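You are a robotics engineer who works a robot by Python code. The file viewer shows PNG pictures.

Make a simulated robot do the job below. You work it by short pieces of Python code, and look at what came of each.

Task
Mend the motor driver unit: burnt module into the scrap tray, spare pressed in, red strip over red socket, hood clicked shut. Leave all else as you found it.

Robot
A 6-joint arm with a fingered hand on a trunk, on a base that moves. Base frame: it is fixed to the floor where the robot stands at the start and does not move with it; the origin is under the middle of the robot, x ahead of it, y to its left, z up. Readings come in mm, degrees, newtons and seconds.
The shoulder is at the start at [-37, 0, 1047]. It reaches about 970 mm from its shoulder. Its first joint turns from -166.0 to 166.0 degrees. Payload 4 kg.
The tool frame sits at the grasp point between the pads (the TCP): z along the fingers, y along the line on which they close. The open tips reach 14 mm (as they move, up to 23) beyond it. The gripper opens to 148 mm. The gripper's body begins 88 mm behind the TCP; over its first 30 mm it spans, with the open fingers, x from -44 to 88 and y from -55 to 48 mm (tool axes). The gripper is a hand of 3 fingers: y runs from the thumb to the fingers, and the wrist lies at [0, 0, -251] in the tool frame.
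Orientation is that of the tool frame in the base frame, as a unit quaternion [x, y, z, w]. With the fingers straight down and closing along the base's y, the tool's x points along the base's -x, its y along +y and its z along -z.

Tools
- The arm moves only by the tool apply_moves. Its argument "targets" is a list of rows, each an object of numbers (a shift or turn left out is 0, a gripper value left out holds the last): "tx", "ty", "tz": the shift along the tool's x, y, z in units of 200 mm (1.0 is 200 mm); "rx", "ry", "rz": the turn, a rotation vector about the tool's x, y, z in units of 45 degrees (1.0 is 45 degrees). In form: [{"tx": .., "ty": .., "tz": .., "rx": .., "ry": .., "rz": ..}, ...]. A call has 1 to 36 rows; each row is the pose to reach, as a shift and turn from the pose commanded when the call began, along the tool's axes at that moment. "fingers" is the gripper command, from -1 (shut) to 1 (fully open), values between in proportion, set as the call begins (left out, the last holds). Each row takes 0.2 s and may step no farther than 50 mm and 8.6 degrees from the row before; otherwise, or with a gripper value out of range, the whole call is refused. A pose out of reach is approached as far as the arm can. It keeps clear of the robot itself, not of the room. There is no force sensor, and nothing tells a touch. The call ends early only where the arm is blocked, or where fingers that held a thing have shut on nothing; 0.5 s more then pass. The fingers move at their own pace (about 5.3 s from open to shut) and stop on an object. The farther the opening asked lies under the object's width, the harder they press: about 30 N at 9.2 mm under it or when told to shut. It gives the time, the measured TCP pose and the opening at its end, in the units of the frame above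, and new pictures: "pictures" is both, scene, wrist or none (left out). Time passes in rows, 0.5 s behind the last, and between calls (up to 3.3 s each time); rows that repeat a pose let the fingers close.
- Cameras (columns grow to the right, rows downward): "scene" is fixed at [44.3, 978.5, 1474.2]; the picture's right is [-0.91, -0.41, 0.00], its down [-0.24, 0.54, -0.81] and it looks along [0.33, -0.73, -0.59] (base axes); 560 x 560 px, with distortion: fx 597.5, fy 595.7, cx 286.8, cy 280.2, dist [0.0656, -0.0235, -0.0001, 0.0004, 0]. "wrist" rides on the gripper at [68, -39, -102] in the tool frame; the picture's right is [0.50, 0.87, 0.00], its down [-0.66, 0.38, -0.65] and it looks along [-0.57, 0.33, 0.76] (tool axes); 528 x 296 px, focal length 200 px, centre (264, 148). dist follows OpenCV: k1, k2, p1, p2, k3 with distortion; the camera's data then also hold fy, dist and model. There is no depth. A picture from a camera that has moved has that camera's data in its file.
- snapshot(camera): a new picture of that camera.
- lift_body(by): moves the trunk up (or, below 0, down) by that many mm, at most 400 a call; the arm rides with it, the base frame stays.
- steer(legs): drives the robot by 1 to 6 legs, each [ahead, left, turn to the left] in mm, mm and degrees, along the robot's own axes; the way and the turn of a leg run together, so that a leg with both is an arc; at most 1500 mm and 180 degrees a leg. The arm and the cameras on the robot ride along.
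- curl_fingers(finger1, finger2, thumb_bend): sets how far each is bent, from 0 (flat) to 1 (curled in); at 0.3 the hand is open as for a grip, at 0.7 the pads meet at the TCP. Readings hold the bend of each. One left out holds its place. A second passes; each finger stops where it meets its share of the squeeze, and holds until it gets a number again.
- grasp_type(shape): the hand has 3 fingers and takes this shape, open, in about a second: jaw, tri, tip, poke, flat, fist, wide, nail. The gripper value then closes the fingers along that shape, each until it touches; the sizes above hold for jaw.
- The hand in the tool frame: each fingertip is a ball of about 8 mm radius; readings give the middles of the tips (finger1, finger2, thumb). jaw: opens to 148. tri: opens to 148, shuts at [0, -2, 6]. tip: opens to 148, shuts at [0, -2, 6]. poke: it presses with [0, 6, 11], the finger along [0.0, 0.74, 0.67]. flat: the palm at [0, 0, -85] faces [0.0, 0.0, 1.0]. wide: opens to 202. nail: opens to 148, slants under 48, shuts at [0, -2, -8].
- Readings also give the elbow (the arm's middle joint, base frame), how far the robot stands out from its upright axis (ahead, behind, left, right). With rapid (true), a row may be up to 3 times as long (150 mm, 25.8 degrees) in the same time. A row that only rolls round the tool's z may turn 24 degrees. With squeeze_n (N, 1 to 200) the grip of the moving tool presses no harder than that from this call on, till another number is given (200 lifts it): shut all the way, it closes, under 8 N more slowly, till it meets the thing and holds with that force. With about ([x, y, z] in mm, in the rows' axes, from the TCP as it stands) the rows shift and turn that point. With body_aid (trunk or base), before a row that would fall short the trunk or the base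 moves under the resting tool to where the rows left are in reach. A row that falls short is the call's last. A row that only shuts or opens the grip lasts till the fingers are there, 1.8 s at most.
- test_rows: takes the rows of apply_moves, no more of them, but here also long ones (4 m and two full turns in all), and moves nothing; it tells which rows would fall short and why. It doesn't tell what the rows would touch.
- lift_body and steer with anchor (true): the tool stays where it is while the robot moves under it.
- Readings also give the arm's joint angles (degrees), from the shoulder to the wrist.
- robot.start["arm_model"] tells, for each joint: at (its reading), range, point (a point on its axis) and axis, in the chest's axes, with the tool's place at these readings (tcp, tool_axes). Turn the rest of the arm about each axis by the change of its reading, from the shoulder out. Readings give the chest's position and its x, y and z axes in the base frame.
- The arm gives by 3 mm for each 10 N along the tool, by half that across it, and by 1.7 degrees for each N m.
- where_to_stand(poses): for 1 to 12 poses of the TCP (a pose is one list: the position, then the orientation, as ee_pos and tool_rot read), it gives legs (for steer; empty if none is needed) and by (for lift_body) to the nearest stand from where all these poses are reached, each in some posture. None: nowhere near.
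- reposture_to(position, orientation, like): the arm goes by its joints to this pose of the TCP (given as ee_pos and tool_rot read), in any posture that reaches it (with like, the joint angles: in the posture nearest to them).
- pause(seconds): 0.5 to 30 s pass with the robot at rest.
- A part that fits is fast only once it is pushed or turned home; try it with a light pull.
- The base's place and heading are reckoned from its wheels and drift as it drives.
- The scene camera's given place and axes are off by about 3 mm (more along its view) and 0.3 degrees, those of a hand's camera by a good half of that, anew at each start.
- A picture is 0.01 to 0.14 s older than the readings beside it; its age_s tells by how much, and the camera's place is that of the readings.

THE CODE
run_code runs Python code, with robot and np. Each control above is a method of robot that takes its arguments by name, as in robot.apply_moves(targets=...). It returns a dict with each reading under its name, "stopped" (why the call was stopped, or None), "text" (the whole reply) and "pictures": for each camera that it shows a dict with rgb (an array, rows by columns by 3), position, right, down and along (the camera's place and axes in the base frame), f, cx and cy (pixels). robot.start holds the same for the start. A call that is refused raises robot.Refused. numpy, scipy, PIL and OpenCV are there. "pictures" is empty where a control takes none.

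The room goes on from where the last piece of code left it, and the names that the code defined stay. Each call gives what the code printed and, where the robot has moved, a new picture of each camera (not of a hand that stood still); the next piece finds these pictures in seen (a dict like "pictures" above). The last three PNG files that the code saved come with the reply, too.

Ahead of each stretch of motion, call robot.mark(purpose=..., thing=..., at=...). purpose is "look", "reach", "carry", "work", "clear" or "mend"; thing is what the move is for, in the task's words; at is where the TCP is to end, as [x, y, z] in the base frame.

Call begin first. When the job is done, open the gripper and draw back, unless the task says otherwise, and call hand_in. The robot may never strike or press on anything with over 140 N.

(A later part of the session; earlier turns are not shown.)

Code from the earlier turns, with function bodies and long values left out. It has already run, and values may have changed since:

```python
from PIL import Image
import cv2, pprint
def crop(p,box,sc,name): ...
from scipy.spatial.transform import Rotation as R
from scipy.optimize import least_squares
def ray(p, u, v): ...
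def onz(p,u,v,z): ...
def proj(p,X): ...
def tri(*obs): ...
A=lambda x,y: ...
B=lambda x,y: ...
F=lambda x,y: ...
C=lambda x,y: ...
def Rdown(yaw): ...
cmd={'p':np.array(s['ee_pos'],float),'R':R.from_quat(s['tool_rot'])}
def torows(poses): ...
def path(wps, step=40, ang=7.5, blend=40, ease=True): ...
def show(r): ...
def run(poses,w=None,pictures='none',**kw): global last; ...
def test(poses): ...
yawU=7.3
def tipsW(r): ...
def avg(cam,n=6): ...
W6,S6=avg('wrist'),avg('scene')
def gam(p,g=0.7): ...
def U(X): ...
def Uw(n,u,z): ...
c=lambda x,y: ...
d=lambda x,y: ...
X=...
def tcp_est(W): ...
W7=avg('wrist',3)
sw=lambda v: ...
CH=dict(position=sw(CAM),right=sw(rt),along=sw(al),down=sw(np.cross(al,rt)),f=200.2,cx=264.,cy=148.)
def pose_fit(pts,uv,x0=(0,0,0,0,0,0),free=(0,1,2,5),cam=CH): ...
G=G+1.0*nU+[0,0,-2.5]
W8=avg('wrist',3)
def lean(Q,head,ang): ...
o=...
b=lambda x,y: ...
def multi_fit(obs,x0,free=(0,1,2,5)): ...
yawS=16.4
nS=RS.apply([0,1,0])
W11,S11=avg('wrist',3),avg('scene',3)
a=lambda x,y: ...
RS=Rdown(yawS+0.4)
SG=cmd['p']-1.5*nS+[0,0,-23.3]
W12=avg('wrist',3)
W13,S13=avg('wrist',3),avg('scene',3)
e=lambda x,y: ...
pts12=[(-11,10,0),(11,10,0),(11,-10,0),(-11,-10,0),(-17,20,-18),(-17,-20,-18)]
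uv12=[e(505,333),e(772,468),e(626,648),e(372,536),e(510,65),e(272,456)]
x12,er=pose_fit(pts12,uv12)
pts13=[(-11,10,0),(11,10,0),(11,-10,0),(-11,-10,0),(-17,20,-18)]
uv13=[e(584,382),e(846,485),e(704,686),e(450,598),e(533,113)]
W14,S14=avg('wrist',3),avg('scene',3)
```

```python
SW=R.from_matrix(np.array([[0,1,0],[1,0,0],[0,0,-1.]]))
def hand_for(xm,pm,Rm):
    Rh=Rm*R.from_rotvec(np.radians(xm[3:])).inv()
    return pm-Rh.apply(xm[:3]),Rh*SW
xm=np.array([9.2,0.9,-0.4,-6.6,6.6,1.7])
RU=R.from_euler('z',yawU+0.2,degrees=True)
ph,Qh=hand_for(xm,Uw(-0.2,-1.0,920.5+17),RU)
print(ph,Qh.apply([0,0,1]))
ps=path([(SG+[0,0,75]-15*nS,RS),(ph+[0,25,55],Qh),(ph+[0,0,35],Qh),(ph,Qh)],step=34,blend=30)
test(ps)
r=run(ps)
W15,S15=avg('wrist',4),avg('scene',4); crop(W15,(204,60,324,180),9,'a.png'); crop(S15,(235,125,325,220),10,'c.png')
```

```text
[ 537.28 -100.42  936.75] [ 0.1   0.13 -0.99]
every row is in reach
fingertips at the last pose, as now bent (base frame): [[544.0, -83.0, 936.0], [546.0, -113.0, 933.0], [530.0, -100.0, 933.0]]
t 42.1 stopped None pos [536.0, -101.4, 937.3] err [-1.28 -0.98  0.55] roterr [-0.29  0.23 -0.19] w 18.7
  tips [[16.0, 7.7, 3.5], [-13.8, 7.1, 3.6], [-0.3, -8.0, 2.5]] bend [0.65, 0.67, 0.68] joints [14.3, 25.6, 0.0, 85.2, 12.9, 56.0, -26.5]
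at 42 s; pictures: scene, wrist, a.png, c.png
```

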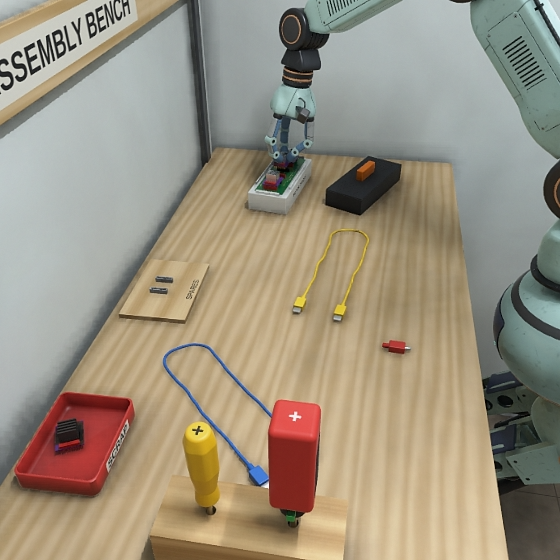

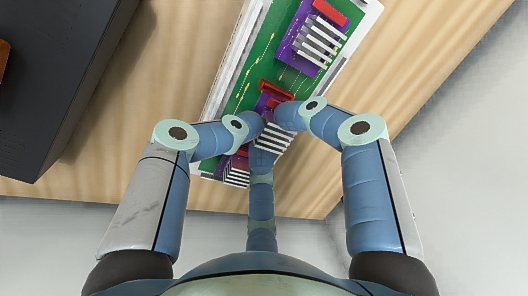

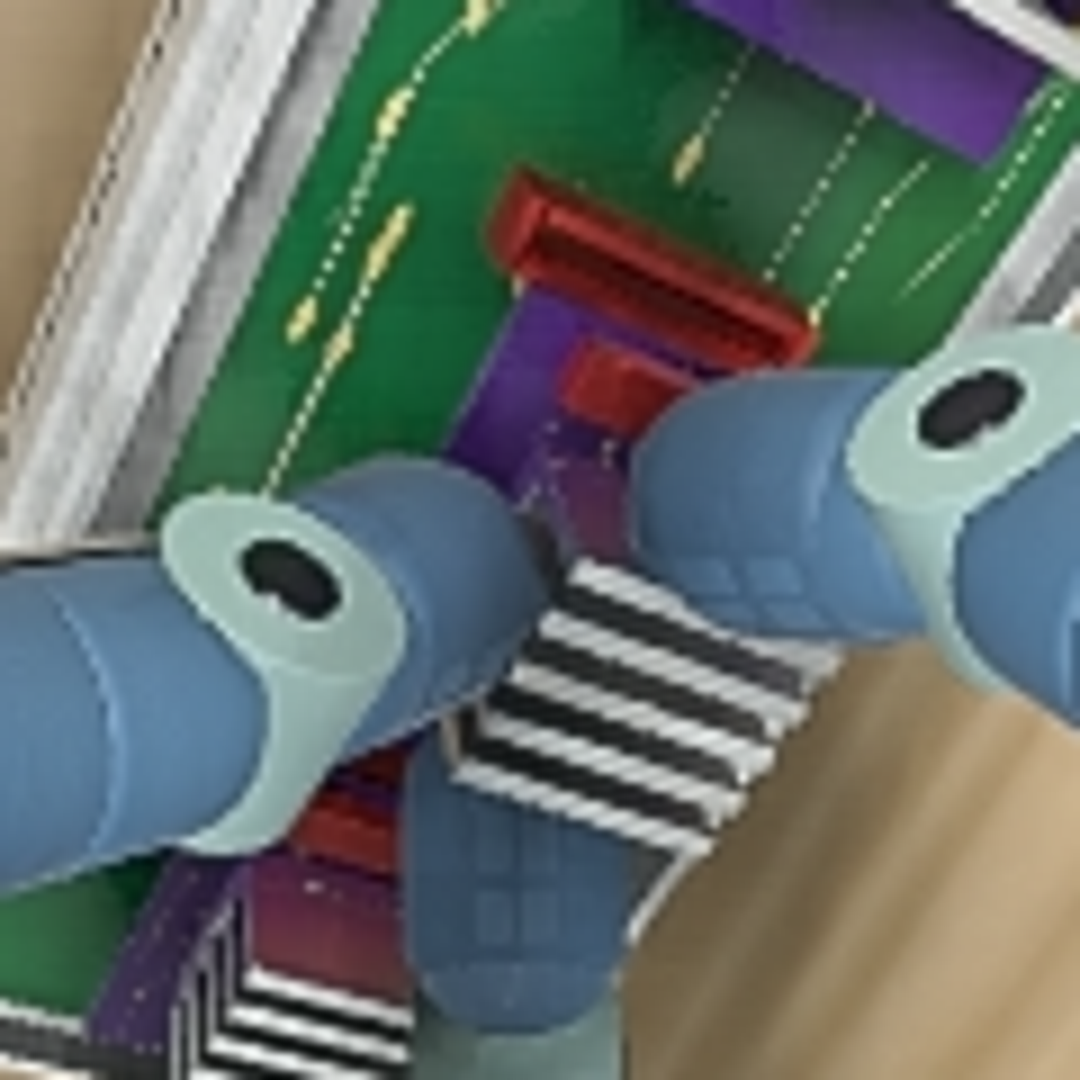

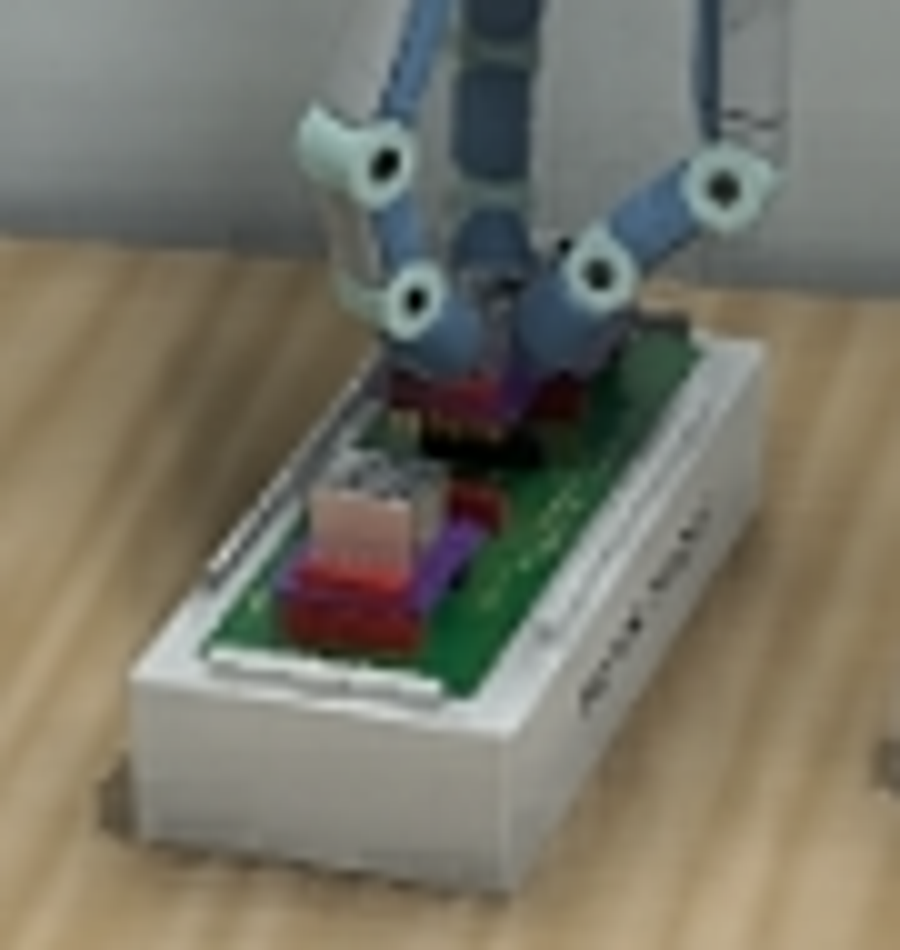

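```python
from scipy.ndimage import map_coordinates, gaussian_filter, binary_dilation, binary_opening
D0=dict(hn=11,hu=10,ft=2.0,pn=17,pu=20,pz=18,pt=1.6,sn=12,s1=14.4,s2=19.6,sz=14,pitch=58)
def edges(D,cam):
    # cam: camera place in the module frame
    E=[]
    for i in range(5):
        c=(i-2)*(D['hu']-D['ft']/2)/2; a,b=c-D['ft']/2,c+D['ft']/2; h=D['hn']
        E+=[((-h+1.5,a,0),(h-1.5,a,0),8),((-h+1.5,b,0),(h-1.5,b,0),8),((-h,c-.3,0),(-h,c+.3,0),2),((h,c-.3,0),(h,c+.3,0),2)]
    for (n0,n1,u0,u1,zt,zb,k) in [(-D['pn'],D['pn'],-D['pu'],D['pu'],-D['pz'],-D['pz']-D['pt'],24),(-D['sn'],D['sn'],D['s1'],D['s2'],-D['sz'],-D['pz'],3)]:
        z=zb if cam[0]<n0 else zt; E.append(((n0,u0+1.2,z),(n0,u1-1.2,z),k))
        z=zb if cam[0]>n1 else zt; E.append(((n1,u0+1.2,z),(n1,u1-1.2,z),k))
        z=zb if cam[1]<u0 else zt; E.append(((n0+1.2,u0,z),(n1-1.2,u0,z),20))
        if k>3:
            z=zb if cam[1]>u1 else zt; E.append(((n0+1.2,u1,z),(n1-1.2,u1,z),20))
    Pp=[];Dd=[];low=[]
    for a,b,k in E:
        a=np.array(a,float);b=np.array(b,float)
        for t in np.linspace(0,1,k): Pp.append(a+t*(b-a));Dd.append((b-a)/np.linalg.norm(b-a))
    return np.array(Pp),np.array(Dd)
def xf(x,P): return R.from_rotvec(np.radians(x[3:])).apply(P)+x[:3]
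def caminm(x,du): return R.from_rotvec(np.radians(x[3:])).inv().apply(CH['position']-x[:3])-[0,du,0]
def fmask(W):
    im=W['rgb'].astype(float); r_,g_,b_=im[...,0],im[...,1],im[...,2]
    m=((b_>g_+8)&(g_>r_+10))|((g_>r_+8)&(g_<r_+45)&(b_>r_-2)&(g_>110))
    return binary_dilation(binary_opening(m,iterations=2),iterations=3)
def hull(x,du,D):
    P=np.array([(a*(D['hn']),b*(D['hu'])+du,z) for a in(-1,1) for b in(-1,1) for z in (0,-D['pz'])])
    return cv2.convexHull(proj(CH,xf(x,P)).astype(np.float32))
def measure(W,x,k,D,rng=1.2,occl=()):
    du=k*D['pitch']; cam=caminm(x,du); P,T_=edges(D,cam); Pw=P+[0,du,0]
    q=proj(CH,xf(x,Pw)); t=proj(CH,xf(x,Pw+.1*T_))-q; t/=np.linalg.norm(t,axis=1)[:,None]; nn=np.c_[-t[:,1],t[:,0]]
    if 'fm' not in W: W['fm']=fmask(W); W['sm']=[gaussian_filter(W['rgb'][...,c].astype(float),.4) for c in range(3)]
    ss=np.arange(-rng-.3,rng+.31,.05); XY=q[:,None,:]+ss[None,:,None]*nn[:,None,:]-.5
    prof=0
    for o in (-.6,0,.6):
        Z=XY+o*t[:,None,:]; prof=prof+np.stack([map_coordinates(c,[Z[...,1],Z[...,0]],order=3,mode='nearest') for c in W['sm']],-1)/3
    g=np.linalg.norm(prof[:,12:]-prof[:,:-12],axis=-1); j=g.argmax(1); off=ss[6:-6][j]
    ok=(j>0)&(j<g.shape[1]-1)&(g.max(1)>12)&(q[:,1]>2)
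    ok&=~W['fm'][np.clip(q[:,1].astype(int),0,295),np.clip(q[:,0].astype(int),0,527)]
    h=hull(x,du,D)
    for i in np.where(ok)[0]:
        pt=(float(q[i,0]),float(q[i,1]))
        if P[i,2]<-1 and cv2.pointPolygonTest(h,pt,True)>-1.8: ok[i]=False
        for hh in occl:
            if cv2.pointPolygonTest(hh,pt,True)>-2: ok[i]=False
    return dict(k=k,cam=cam,ok=ok,q=(q+off[:,None]*nn)[ok],n=nn[ok])
def resid(m,x,D):
    P,_=edges(D,m['cam']); return np.sum((proj(CH,xf(x,P[m['ok']]+[0,m['k']*D['pitch'],0]))-m['q'])*m['n'],1)
def efit(W,x,ks,D,rngs=(1.2,1.2,1,.8),free=range(6)):
    x=np.array(x,float);free=list(free)
    for rg in rngs:
        ms=[measure(W,x,k,D,rg) for k in ks]
        def f(y):
            z=x.copy();z[free]=y;return np.concatenate([resid(m,z,D) for m in ms])
        o=least_squares(f,x[free],loss='soft_l1',f_scale=.2); x[free]=o.x
    return x,ms,(len(o.fun),round(float(np.sqrt(np.mean(o.fun**2))),3))
def overlay(W,items,box,sc,name,D):
    im=np.array(Image.fromarray(W['rgb']).crop(box).resize(((box[2]-box[0])*sc,(box[3]-box[1])*sc),Image.BICUBIC))
    for x,ms in items:
        for m in ms:
            P,_=edges(D,m['cam']); q=(proj(CH,xf(x,P+[0,m['k']*D['pitch'],0]))-box[:2])*sc
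            for p,o in zip(q,m['ok']): cv2.circle(im,(int(p[0]),int(p[1])),2 if o else 1,(255,255,0) if o else (0,255,255),-1)
    Image.fromarray(im).save(name)
e=lambda x,y:(204+x/9,60+y/9)
xu0,er=pose_fit([(17,38,-18),(-11,-48,0),(-17,-78,-18),(-17,38,-19.6),(17,78,-18)],[e(988,165),e(250,968),e(85,1040),(274.5,56.5),(351,23)],x0=[7,-1,-17,-6.6,6.6,1.7],free=(0,1,2,5));print(xu0,er)
xu,mu,q=efit(W15,xu0,(-1,1),D0);print(xu,q)
xs,ms_,q=efit(W15,xm,(0,),D0);print(xs,q)
for W in (W13,W14): print(efit(W,xm,(0,),D0)[::2])
print(efit(W12,x12,(0,),D0)[::2]); print(efit(W11,[2.74,-0.09,-26.33,0,0,.7],(0,),D0)[::2])
overlay(W15,[(xu,mu),(xs,ms_)],(200,0,360,195),7,'a.png',D0)
```

```text
[  8.09   0.14 -17.55  -6.6    6.6    1.22] 0.5360133233663203
[  7.44   0.58 -16.68  -6.23   5.7    1.6 ] (278, 0.199)
[ 9.25  1.   -0.82 -8.12  7.38  1.75] (91, 0.182)
(array([ 9.84,  0.23, -1.57, -7.56,  6.1 ,  1.94]), (98, 0.152))
(array([ 9.64,  0.48, -1.24, -7.42,  6.04,  2.07]), (100, 0.16))
(array([ 3.62, -0.67, -3.34, -0.19, -0.72, -0.29]), (150, 0.234))
(array([  2.98,  -0.95, -28.16,  -0.9 ,  -1.02,   0.37]), (165, 0.174))
at 42 s; pictures: a.png
```

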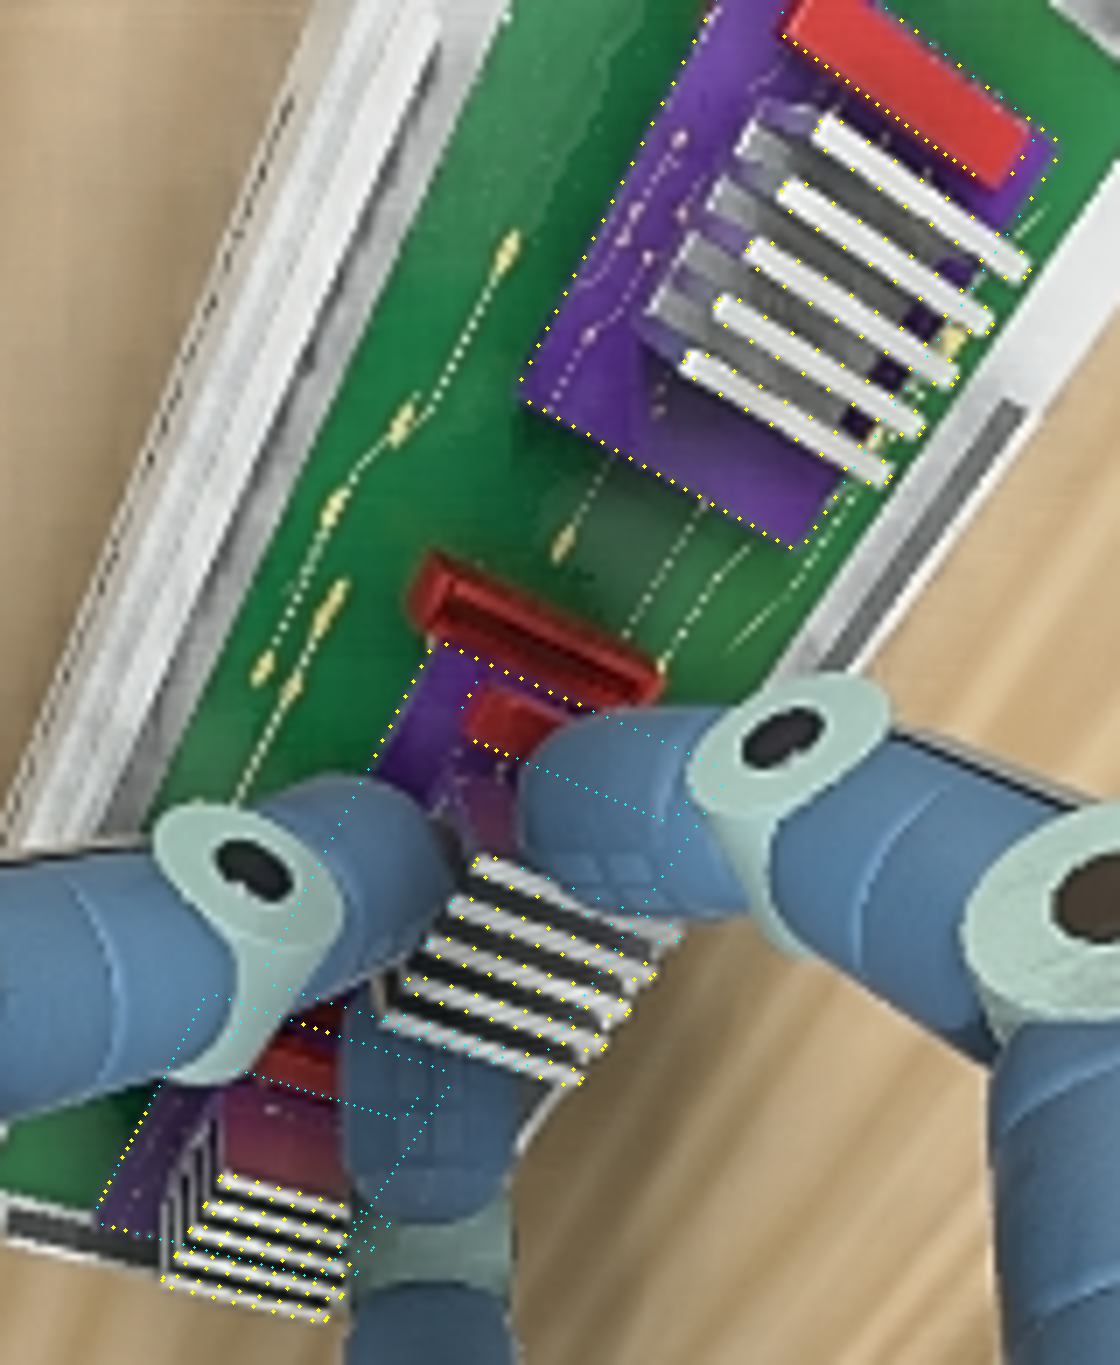

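```python
sets=[(W6,[2.3,-2,-29.5,0,0,.15],(-1,1)),(W7,[5.08,.24,-3,0,0,.2],(-1,1)),(W8,[4.76,.14,-1.2,0,0,.2],(-1,1)),(W15,xu,(-1,1)),
      (W11,[2.74,-0.09,-26.33,0,0,.7],(0,)),(W12,x12,(0,)),(W13,xm,(0,)),(W14,xm,(0,)),(W15,xm,(0,))]
b=lambda x,y:(260+x/12,y/12); d=lambda x,y:(180+x/6,y/6)
x6,er=pose_fit([(-11,68,0),(11,68,0),(11,48,0),(-11,48,0),(17,78,-18),(11,-48,0),(-11,-68,0)],[b(592,162),b(950,432),b(685,797),b(343,570),d(410,960),d(232,985)]);print(x6,er)
sets[0]=(W6,x6,(-1,1))
D=dict(D0); X=[np.array(q[1],float) for q in sets]
keys=['hn','hu','ft','pn','pu','pz','pt','sn','s1','sz']
for it in range(2):
    MS=[]
    for i,(W,_,ks) in enumerate(sets):
        X[i],m,q=efit(W,X[i],ks,D); MS.append(m)
    def f(y):
        DD=dict(D); DD.update(zip(keys,y[:len(keys)])); Z=y[len(keys):].reshape(-1,6)
        rs=[resid(m,Z[i],DD) for i in range(len(sets)) for m in MS[i]]
        rs.append(np.array([(DD[k]-D0[k])*.15 for k in keys]))
        return np.concatenate(rs)
    o=least_squares(f,np.r_[[D[k] for k in keys],np.ravel(X)],loss='soft_l1',f_scale=.2)
    D.update(zip(keys,o.x[:len(keys)])); X=list(o.x[len(keys):].reshape(-1,6))
print({k:round(float(v),2) for k,v in D.items()},np.sqrt(np.mean(o.fun**2))); print(np.array(X))
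def rel(xu,xs):
    Ru=R.from_rotvec(np.radians(xu[3:])); Rs=R.from_rotvec(np.radians(xs[3:]))
    return Ru.inv().apply(xs[:3]-xu[:3]),Ru.inv().apply(xf(xs,[0,0,-29.])-xu[:3])+[0,0,29],np.degrees((Ru.inv()*Rs).as_rotvec())
for i in (6,7,8): print('top, pins, rot',*rel(X[3],X[i]))
# socket outline in the unit frame from W15
def onplane(x,uv,z):
    o,dd=ray(CH,*uv); Q=R.from_rotvec(np.radians(x[3:])).inv(); o=Q.apply(o-x[:3]); dd=Q.apply(dd); return o+dd*(z-o[2])/dd[2]
for z in (-21,-23): print([onplane(X[3],e(*q),z) for q in [(545,203),(503,268),(820,333)]])
print([onplane(X[3],e(*q),-30.5) for q in [(522,167),(482,228)]])
```

```text
Traceback (most recent call last):
  File "code30", line 5, in <module>
    x6,er=pose_fit([(-11,68,0),(11,68,0),(11,48,0),(-11,48,0),(17,78,-18),(11,-48,0),(-11,-68,0)],[b(592,162),b(950,432),b(685,797),b(343,570),d(410,960),d(232,985)]);print(x6,er)
          ~~~~~~~~^^^^^^^^^^^^^^^^^^^^^^^^^^^^^^^^^^^^^^^^^^^^^^^^^^^^^^^^^^^^^^^^^^^^^^^^^^^^^^^^^^^^^^^^^^^^^^^^^^^^^^^^^^^^^^^^^^^^^^^^^^^^^^^^^^^^^^^^^^^^^^^^^^^^
  File "code16", line 11, in pose_fit
    o=least_squares(f,x0[free]);x=x0.copy();x[free]=o.x
  File "code16", line 10, in f
    return (proj(cam,R.from_rotvec(np.radians(x[3:])).apply(pts)+x[:3])-uv).ravel()
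            ~~~~~~~~~~~~~~~~~~~~~~~~~~~~~~~~~~~~~~~~~~~~~~~~~~~~~~~~~~~^~~
ValueError: operands could not be broadcast together with shapes (7,2) (6,2)
at 42 s; pictures: none, as the robot has not moved
```

```python
x6,er=pose_fit([(-11,68,0),(11,68,0),(11,48,0),(-11,48,0),(17,78,-18),(11,-48,0),(-11,-68,0)],[b(592,162),b(950,432),b(685,797),b(343,570),b(1072,228),d(410,960),d(232,985)]);print(x6,er)
sets[0]=(W6,x6,(-1,1))
D=dict(D0); X=[np.array(q[1],float) for q in sets]
keys=['hn','hu','ft','pn','pu','pz','pt','sn','s1','sz']
for it in range(2):
    MS=[]
    for i,(W,_,ks) in enumerate(sets):
        X[i],m,q=efit(W,X[i],ks,D); MS.append(m)
    def f(y):
        DD=dict(D); DD.update(zip(keys,y[:len(keys)])); Z=y[len(keys):].reshape(-1,6)
        rs=[resid(m,Z[i],DD) for i in range(len(sets)) for m in MS[i]]
        rs.append(np.array([(DD[k]-D0[k])*.15 for k in keys]))
        return np.concatenate(rs)
    o=least_squares(f,np.r_[[D[k] for k in keys],np.ravel(X)],loss='soft_l1',f_scale=.2,max_nfev=25)
    D.update(zip(keys,o.x[:len(keys)])); X=list(o.x[len(keys):].reshape(-1,6))
print({k:round(float(v),2) for k,v in D.items()},np.sqrt(np.mean(o.fun**2))); print(np.array(X))
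def rel(xu,xs):
    Ru=R.from_rotvec(np.radians(xu[3:])); Rs=R.from_rotvec(np.radians(xs[3:]))
    return Ru.inv().apply(xs[:3]-xu[:3]),Ru.inv().apply(xf(xs,[0,0,-29.])-xu[:3])+[0,0,29],np.degrees((Ru.inv()*Rs).as_rotvec())
for i in (6,7,8): print('top, pins, rot',*rel(X[3],X[i]))
def onplane(x,uv,z):
    o,dd=ray(CH,*uv); Q=R.from_rotvec(np.radians(x[3:])).inv(); o=Q.apply(o-x[:3]); dd=Q.apply(dd); return o+dd*(z-o[2])/dd[2]
for z in (-21,-23): print([onplane(X[3],e(*q),z) for q in [(545,203),(503,268),(820,333)]])
print([onplane(X[3],e(*q),-30.5) for q in [(522,167),(482,228)]])
```

```text
[  2.23  -1.56 -29.5    0.     0.     0.16] 0.2709224813996461
{'hn': 11.02, 'hu': 10.01, 'ft': 2.03, 'pn': 16.96, 'pu': 20.0, 'pz': 17.09, 'pt': 2.16, 'sn': 11.87, 's1': 14.13, 's2': 19.6, 'sz': 13.78, 'pitch': 58.0} 0.19876487333427575
[[  1.87  -1.61 -28.42  -0.24   0.09   0.  ]
 [  5.08   0.24  -3.23  -0.22   0.39   0.02]
 [  4.94  -0.27  -1.41  -0.4    0.4    0.01]
 [  7.37   0.61 -16.52  -6.06   6.24   1.62]
 [  2.86  -0.73 -27.78  -0.23  -0.87   0.37]
 [  3.5   -0.5   -3.08   0.71  -0.59  -0.17]
 [  9.58   0.57  -1.05  -7.38   6.51   1.79]
 [  9.38   0.8   -0.75  -7.03   6.31   1.94]
 [  8.98   1.37  -0.26  -7.77   7.69   1.59]]
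top, pins, rot [ 0.49 -1.72 15.52] [ 0.35 -2.39 15.53] [-1.32  0.28  0.11]
top, pins, rot [ 0.27 -1.51 15.82] [ 0.24 -2.01 15.83] [-0.98  0.07  0.27]
top, pins, rot [-0.17 -0.98 16.32] [-0.92 -1.84 16.35] [-1.69  1.47 -0.05]
[array([-13.41,  19.38, -21.  ]), array([-14.  ,  13.18, -21.  ]), array([ 13.57,  19.56, -21.  ])]
[array([-12.79,  18.86, -23.  ]), array([-13.39,  12.57, -23.  ]), array([ 14.57,  19.04, -23.  ])]
[array([-13.7 ,  18.76, -30.5 ]), array([-14.39,  12.66, -30.5 ])]
at 42 s; pictures: none, as the robot has not moved
```

```python
xs=np.mean([X[6],X[7],X[7],X[8]],0)
def shifted(dp,drot=(0,0,0),piv=(0,0,-29.)):
    # shift (unit axes) and turn about the pins, from the commanded pose
    Rh=cmd['R']*SW.inv(); c=cmd['p']+Rh.apply(xf(xs,piv))
    dR=R.from_rotvec(RU.apply(np.radians(drot)))
    return c+RU.apply(dp)+dR.apply(cmd['p']-c),dR*cmd['R']
ps=[shifted([0,1.3,-2.5],[.7,-.2,-.1]),shifted([0,1.9,-5],[1.1,-.3,-.15]),shifted([0,1.9,-6.3],[1.1,-.3,-.15])]
xu=X[3].copy()
def predict(xu,old,new):
    Ro=old[1]*SW.inv(); Rn=new[1]*SW.inv()
    return np.r_[Rn.inv().apply(old[0]+Ro.apply(xu[:3])-new[0]),np.degrees((Rn.inv()*Ro*R.from_rotvec(np.radians(xu[3:]))).as_rotvec())]
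def step(ps,**kw):
    global xu,xs,Wl,Sl
    old=(cmd['p'],cmd['R']); r=run(ps,**kw); Wl,Sl=avg('wrist',3),avg('scene',3)
    xp=predict(xu,old,(cmd['p'],cmd['R'])); best=None
    for dz in (0,1.5,3,4.5,6,7.5,9,-1.5,-3,-4.5,-6):
        for dn,du in ((0,0),(1,0),(-1,0),(0,1),(0,-1)):
            x,m,q=efit(Wl,xp+[dn,du,dz,0,0,0],(-1,1),D,rngs=(1.5,1.2,.8)) if False else (None,None,None)
            x0=xp+[dn,du,-dz,0,0,0]; mm=[measure(Wl,x0,k,D,1.) for k in (-1,1)]
            sc=sum(np.exp(-resid(m,x0,D)**2/.3).sum() for m in mm)
            if best is None or sc>best[0]: best=(sc,x0)
    xu,mu,q=efit(Wl,best[1],(-1,1),D); print('pred',xp,'\nunit',xu,q)
    x2,m2,q=efit(Wl,xs,(0,),D); print('spare',x2,q)
    print('top,pins,rot (new fit)',*rel(xu,x2)); print('top,pins,rot (old grip)',*rel(xu,xs))
    overlay(Wl,[(xu,mu),(x2,m2)],(200,0,360,200),6,'a.png',D); crop(Sl,(235,135,325,220),10,'c.png')
    return r
r=step(ps)
```

```text
t 43.0 stopped None pos [536.6, -99.0, 930.2] err [-0.36  0.07 -0.19] roterr [-0.1   0.12  0.02] w 18.4
  tips [[16.0, 7.7, 3.5], [-13.8, 7.1, 3.6], [-0.3, -8.0, 2.5]] bend [0.65, 0.67, 0.68] joints [14.7, 26.2, 0.0, 85.4, 14.8, 55.7, -28.1]
pred [  8.24  -0.17 -10.14  -7.16   6.53   1.81] 
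unit [  8.2   -0.08 -13.32  -6.07   6.76   2.06] (233, 0.254)
spare [ 8.78  1.57  0.01 -7.    6.89  1.45] (90, 0.235)
top,pins,rot (new fit) [-0.97  0.24 13.41] [-1.06 -0.21 13.41] [-0.89  0.18 -0.65]
top,pins,rot (old grip) [-0.36 -0.39 12.7 ] [-0.35 -1.   12.7 ] [-1.22 -0.02 -0.32]
at 43 s; pictures: scene, wrist, a.png, c.png
```

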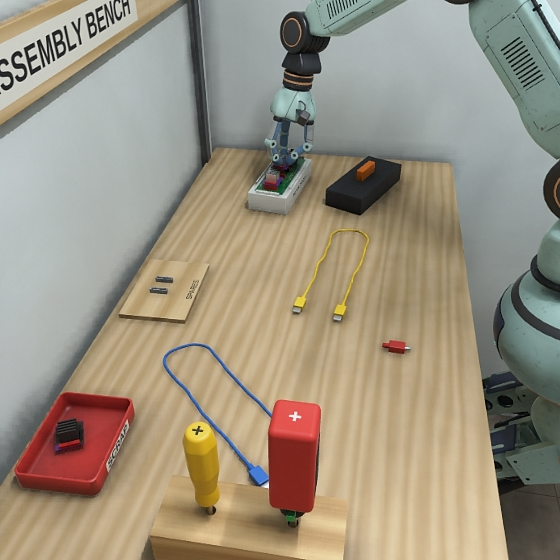

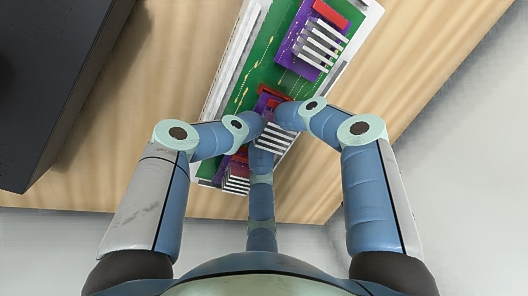

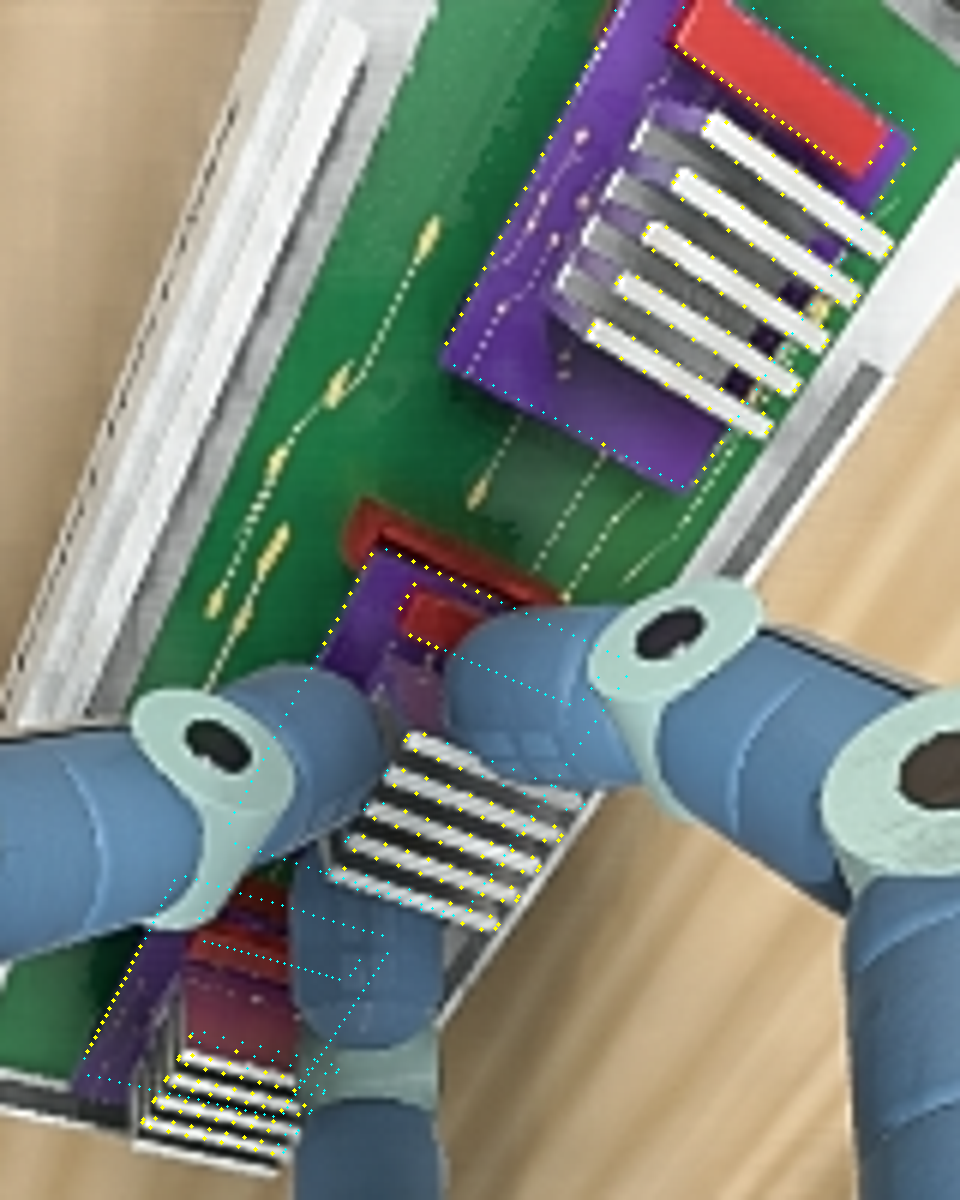

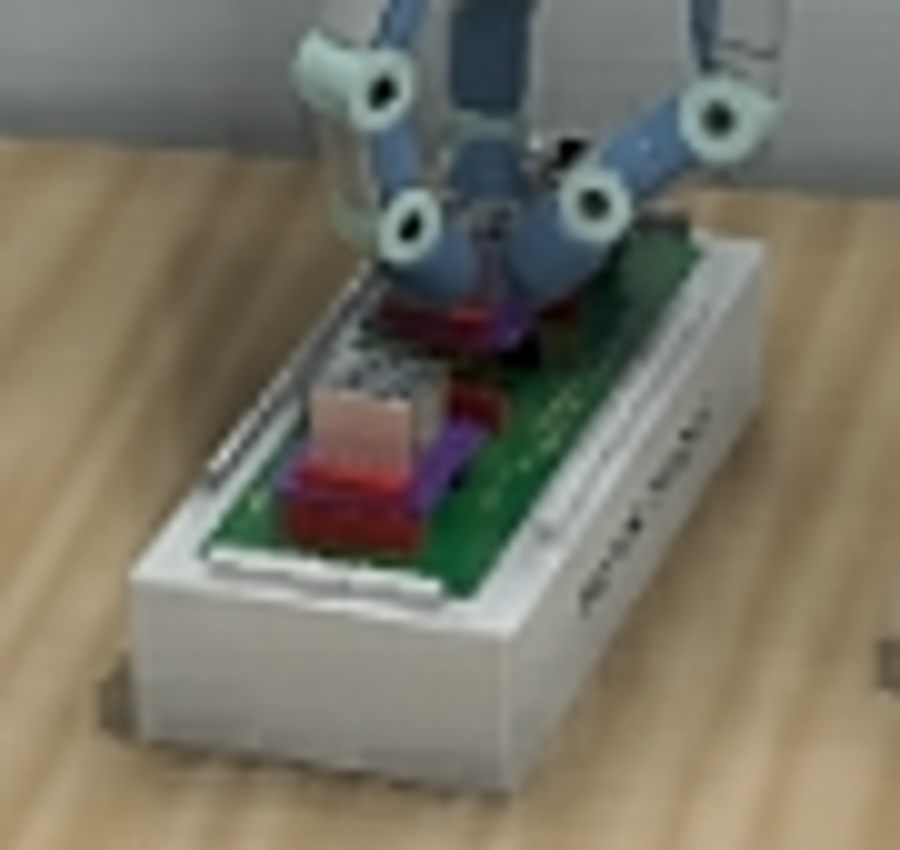

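```python
def robust(W,xp,ks,offs):
    out=[]
    for o in offs:
        try: x,m,q=efit(W,np.array(xp)+np.r_[o,0,0,0],ks,D,rngs=(1.5,1.2),free=(0,1,2))
        except Exception: continue
        mm=[measure(W,x,k,D,1.) for k in ks]
        out.append((sum(np.exp(-resid(m,x,D)**2/.2).sum() for m in mm),x))
    out.sort(key=lambda t:-t[0])
    return efit(W,out[0][1],ks,D)
offs=[(a,b,c) for a in (-1,1) for b in (-2,0,2) for c in (1,-1,-3,-6)]
def report(xp,offs=offs):
    global xu,x2
    xu,mu,q=robust(Wl,xp,(-1,1),offs); print('pred',xp,'\nunit',xu,q)
    x2,m2,q=robust(Wl,xs,(0,),[(a,b,c) for a in (-1,0,1) for b in (-1,0,1) for c in (0,2)]); print('spare',x2,q)
    print('top,pins,rot (new fit)',*rel(xu,x2)); print('top,pins,rot (old grip)',*rel(xu,xs))
    overlay(Wl,[(xu,mu),(x2,m2)],(200,0,360,210),6,'a.png',D); crop(Sl,(235,135,325,220),10,'c.png')
def step(ps,offs=offs,**kw):
    global Wl,Sl
    old=(cmd['p'],cmd['R']); r=run(ps,**kw); Wl,Sl=avg('wrist',3),avg('scene',3)
    report(predict(xu,old,(cmd['p'],cmd['R'])),offs); return r
report(np.array([8.24,-0.17,-10.14,-7.16,6.53,1.81]))
W16=Wl
```

```text
pred [  8.24  -0.17 -10.14  -7.16   6.53   1.81] 
unit [ 7.37  0.25 -9.87 -7.13  6.03  1.83] (273, 0.245)
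spare [ 8.82  1.43 -0.2  -6.96  7.1   1.22] (89, 0.226)
top,pins,rot (new fit) [ 0.43 -0.06  9.85] [-0.13  0.04  9.85] [ 0.21  1.1  -0.53]
top,pins,rot (old grip) [ 0.98 -0.56  9.33] [ 0.64 -0.65  9.33] [-0.17  0.68  0.02]
at 43 s; pictures: a.png, c.png
```

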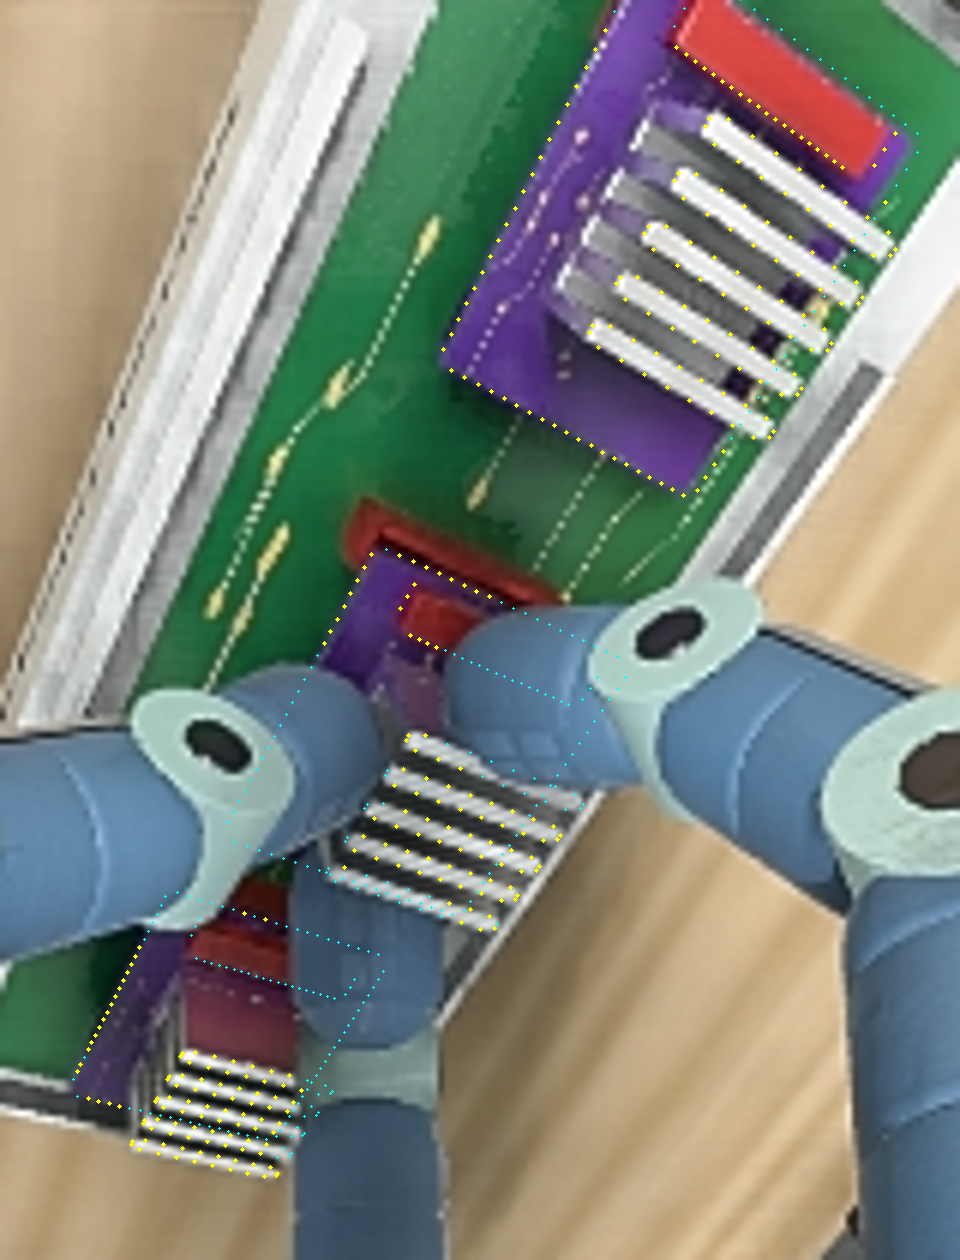

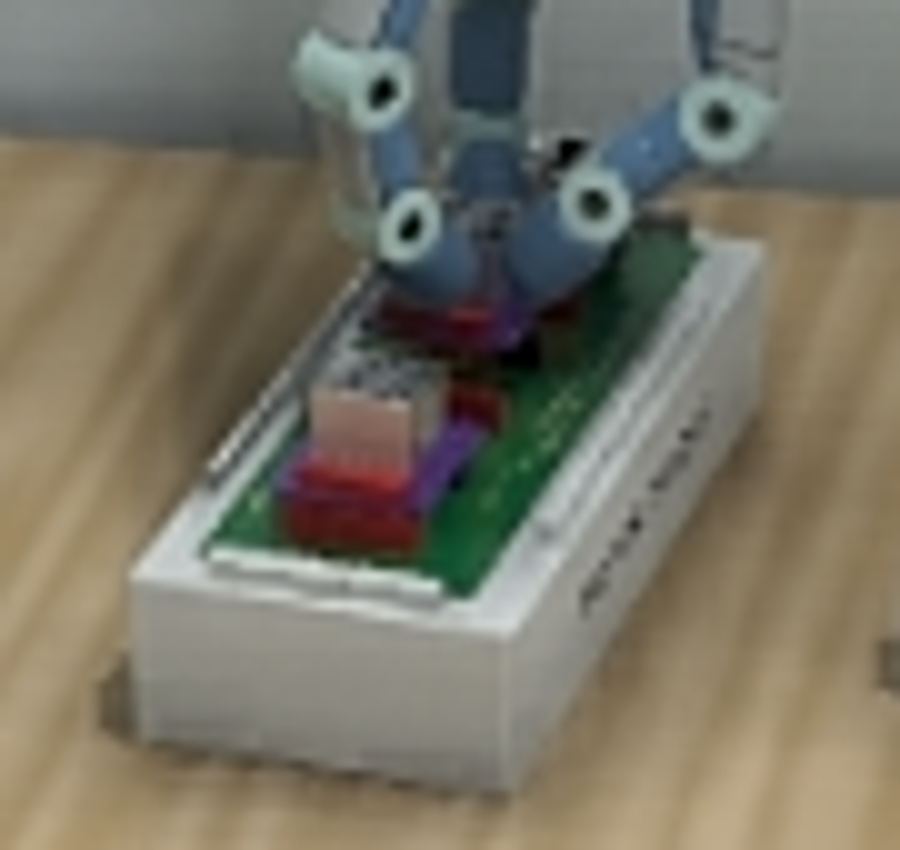

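```python
robot.mark(purpose='work',thing='spare module',at=(cmd['p']+[0,0,-10]).tolist())
r=step([shifted([-.25,.3,-z],[0,-.5,0]) for z in (1.5,3.5,5.5,7.5,9)])
W17=Wl
```

```text
t 44.5 stopped None pos [536.5, -98.4, 924.4] err [0.08 0.44 3.09] roterr [-0.04 -0.1  -0.1 ] w 18.3
  tips [[16.0, 7.7, 3.5], [-13.8, 7.1, 3.6], [-0.3, -8.0, 2.5]] bend [0.65, 0.67, 0.68] joints [14.8, 26.2, 0.0, 86.7, 15.5, 53.7, -28.9]
pred [ 8.94  1.19 -1.03 -7.14  6.53  1.79] 
unit [ 8.64  0.92 -3.43 -7.19  6.68  1.77] (266, 0.241)
spare [ 8.94  1.41 -0.05 -7.63  6.85  1.77] (87, 0.195)
top,pins,rot (new fit) [-0.09  0.06  3.42] [-0.18 -0.16  3.42] [-0.44  0.18 -0.02]
top,pins,rot (old grip) [ 0.37 -0.39  2.76] [ 0.36 -0.45  2.76] [-0.12  0.02  0.03]
at 44 s; pictures: scene, wrist, a.png, c.png
```

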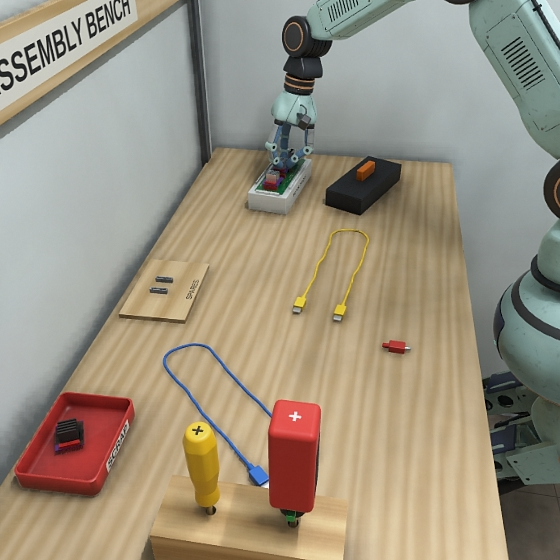

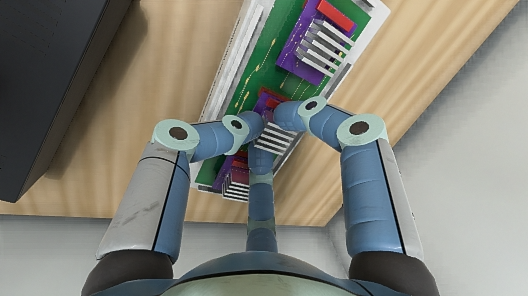

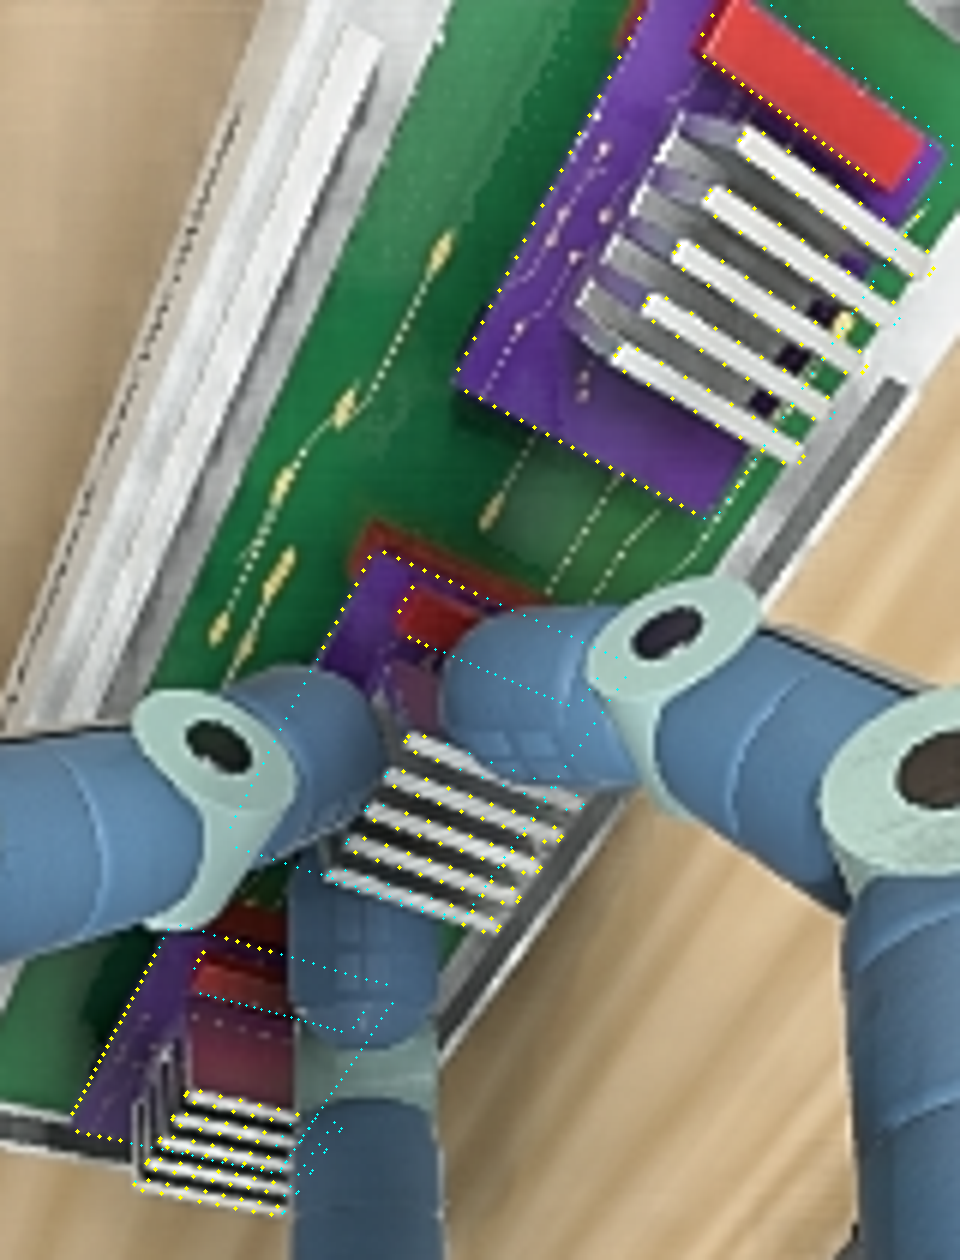

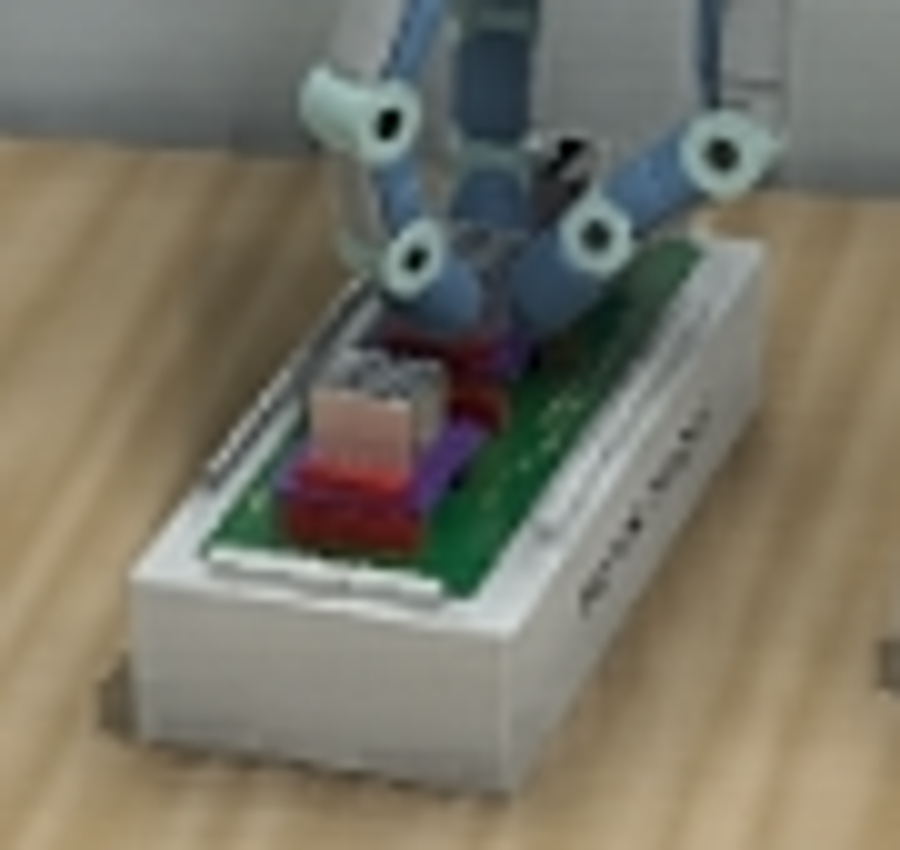

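```python
offs2=[(a,b,c) for a in (-1,1) for b in (-2,0,2) for c in (-4,-6,-8,-10)]
r=step([shifted([0,0,-z]) for z in (2,4,6,8,9)],offs=offs2)
W18=Wl
```

```text
t 45.7 stopped None pos [538.1, -99.7, 919.9] err [ 1.68 -0.86  7.59] roterr [-0.11 -0.35 -0.13] w 18.2
  tips [[16.0, 7.7, 3.5], [-13.8, 7.1, 3.6], [-0.6, -7.1, 3.1]] bend [0.66, 0.67, 0.68] joints [14.8, 26.5, 0.0, 87.0, 15.6, 53.0, -29.0]
pred [ 9.77  2.14  5.42 -7.19  6.68  1.77] 
unit [ 9.26  1.49  0.67 -7.04  6.79  1.82] (264, 0.249)
spare [ 9.57  1.18 -0.52 -8.57  8.82  1.92] (90, 0.159)
top,pins,rot (new fit) [ 0.45 -0.18 -1.18] [-0.59 -0.94 -1.15] [-1.5   2.04  0.13]
top,pins,rot (old grip) [ 0.22 -0.43 -1.42] [ 0.26 -0.56 -1.42] [-0.26 -0.08 -0.03]
at 46 s; pictures: scene, wrist, a.png, c.png
```

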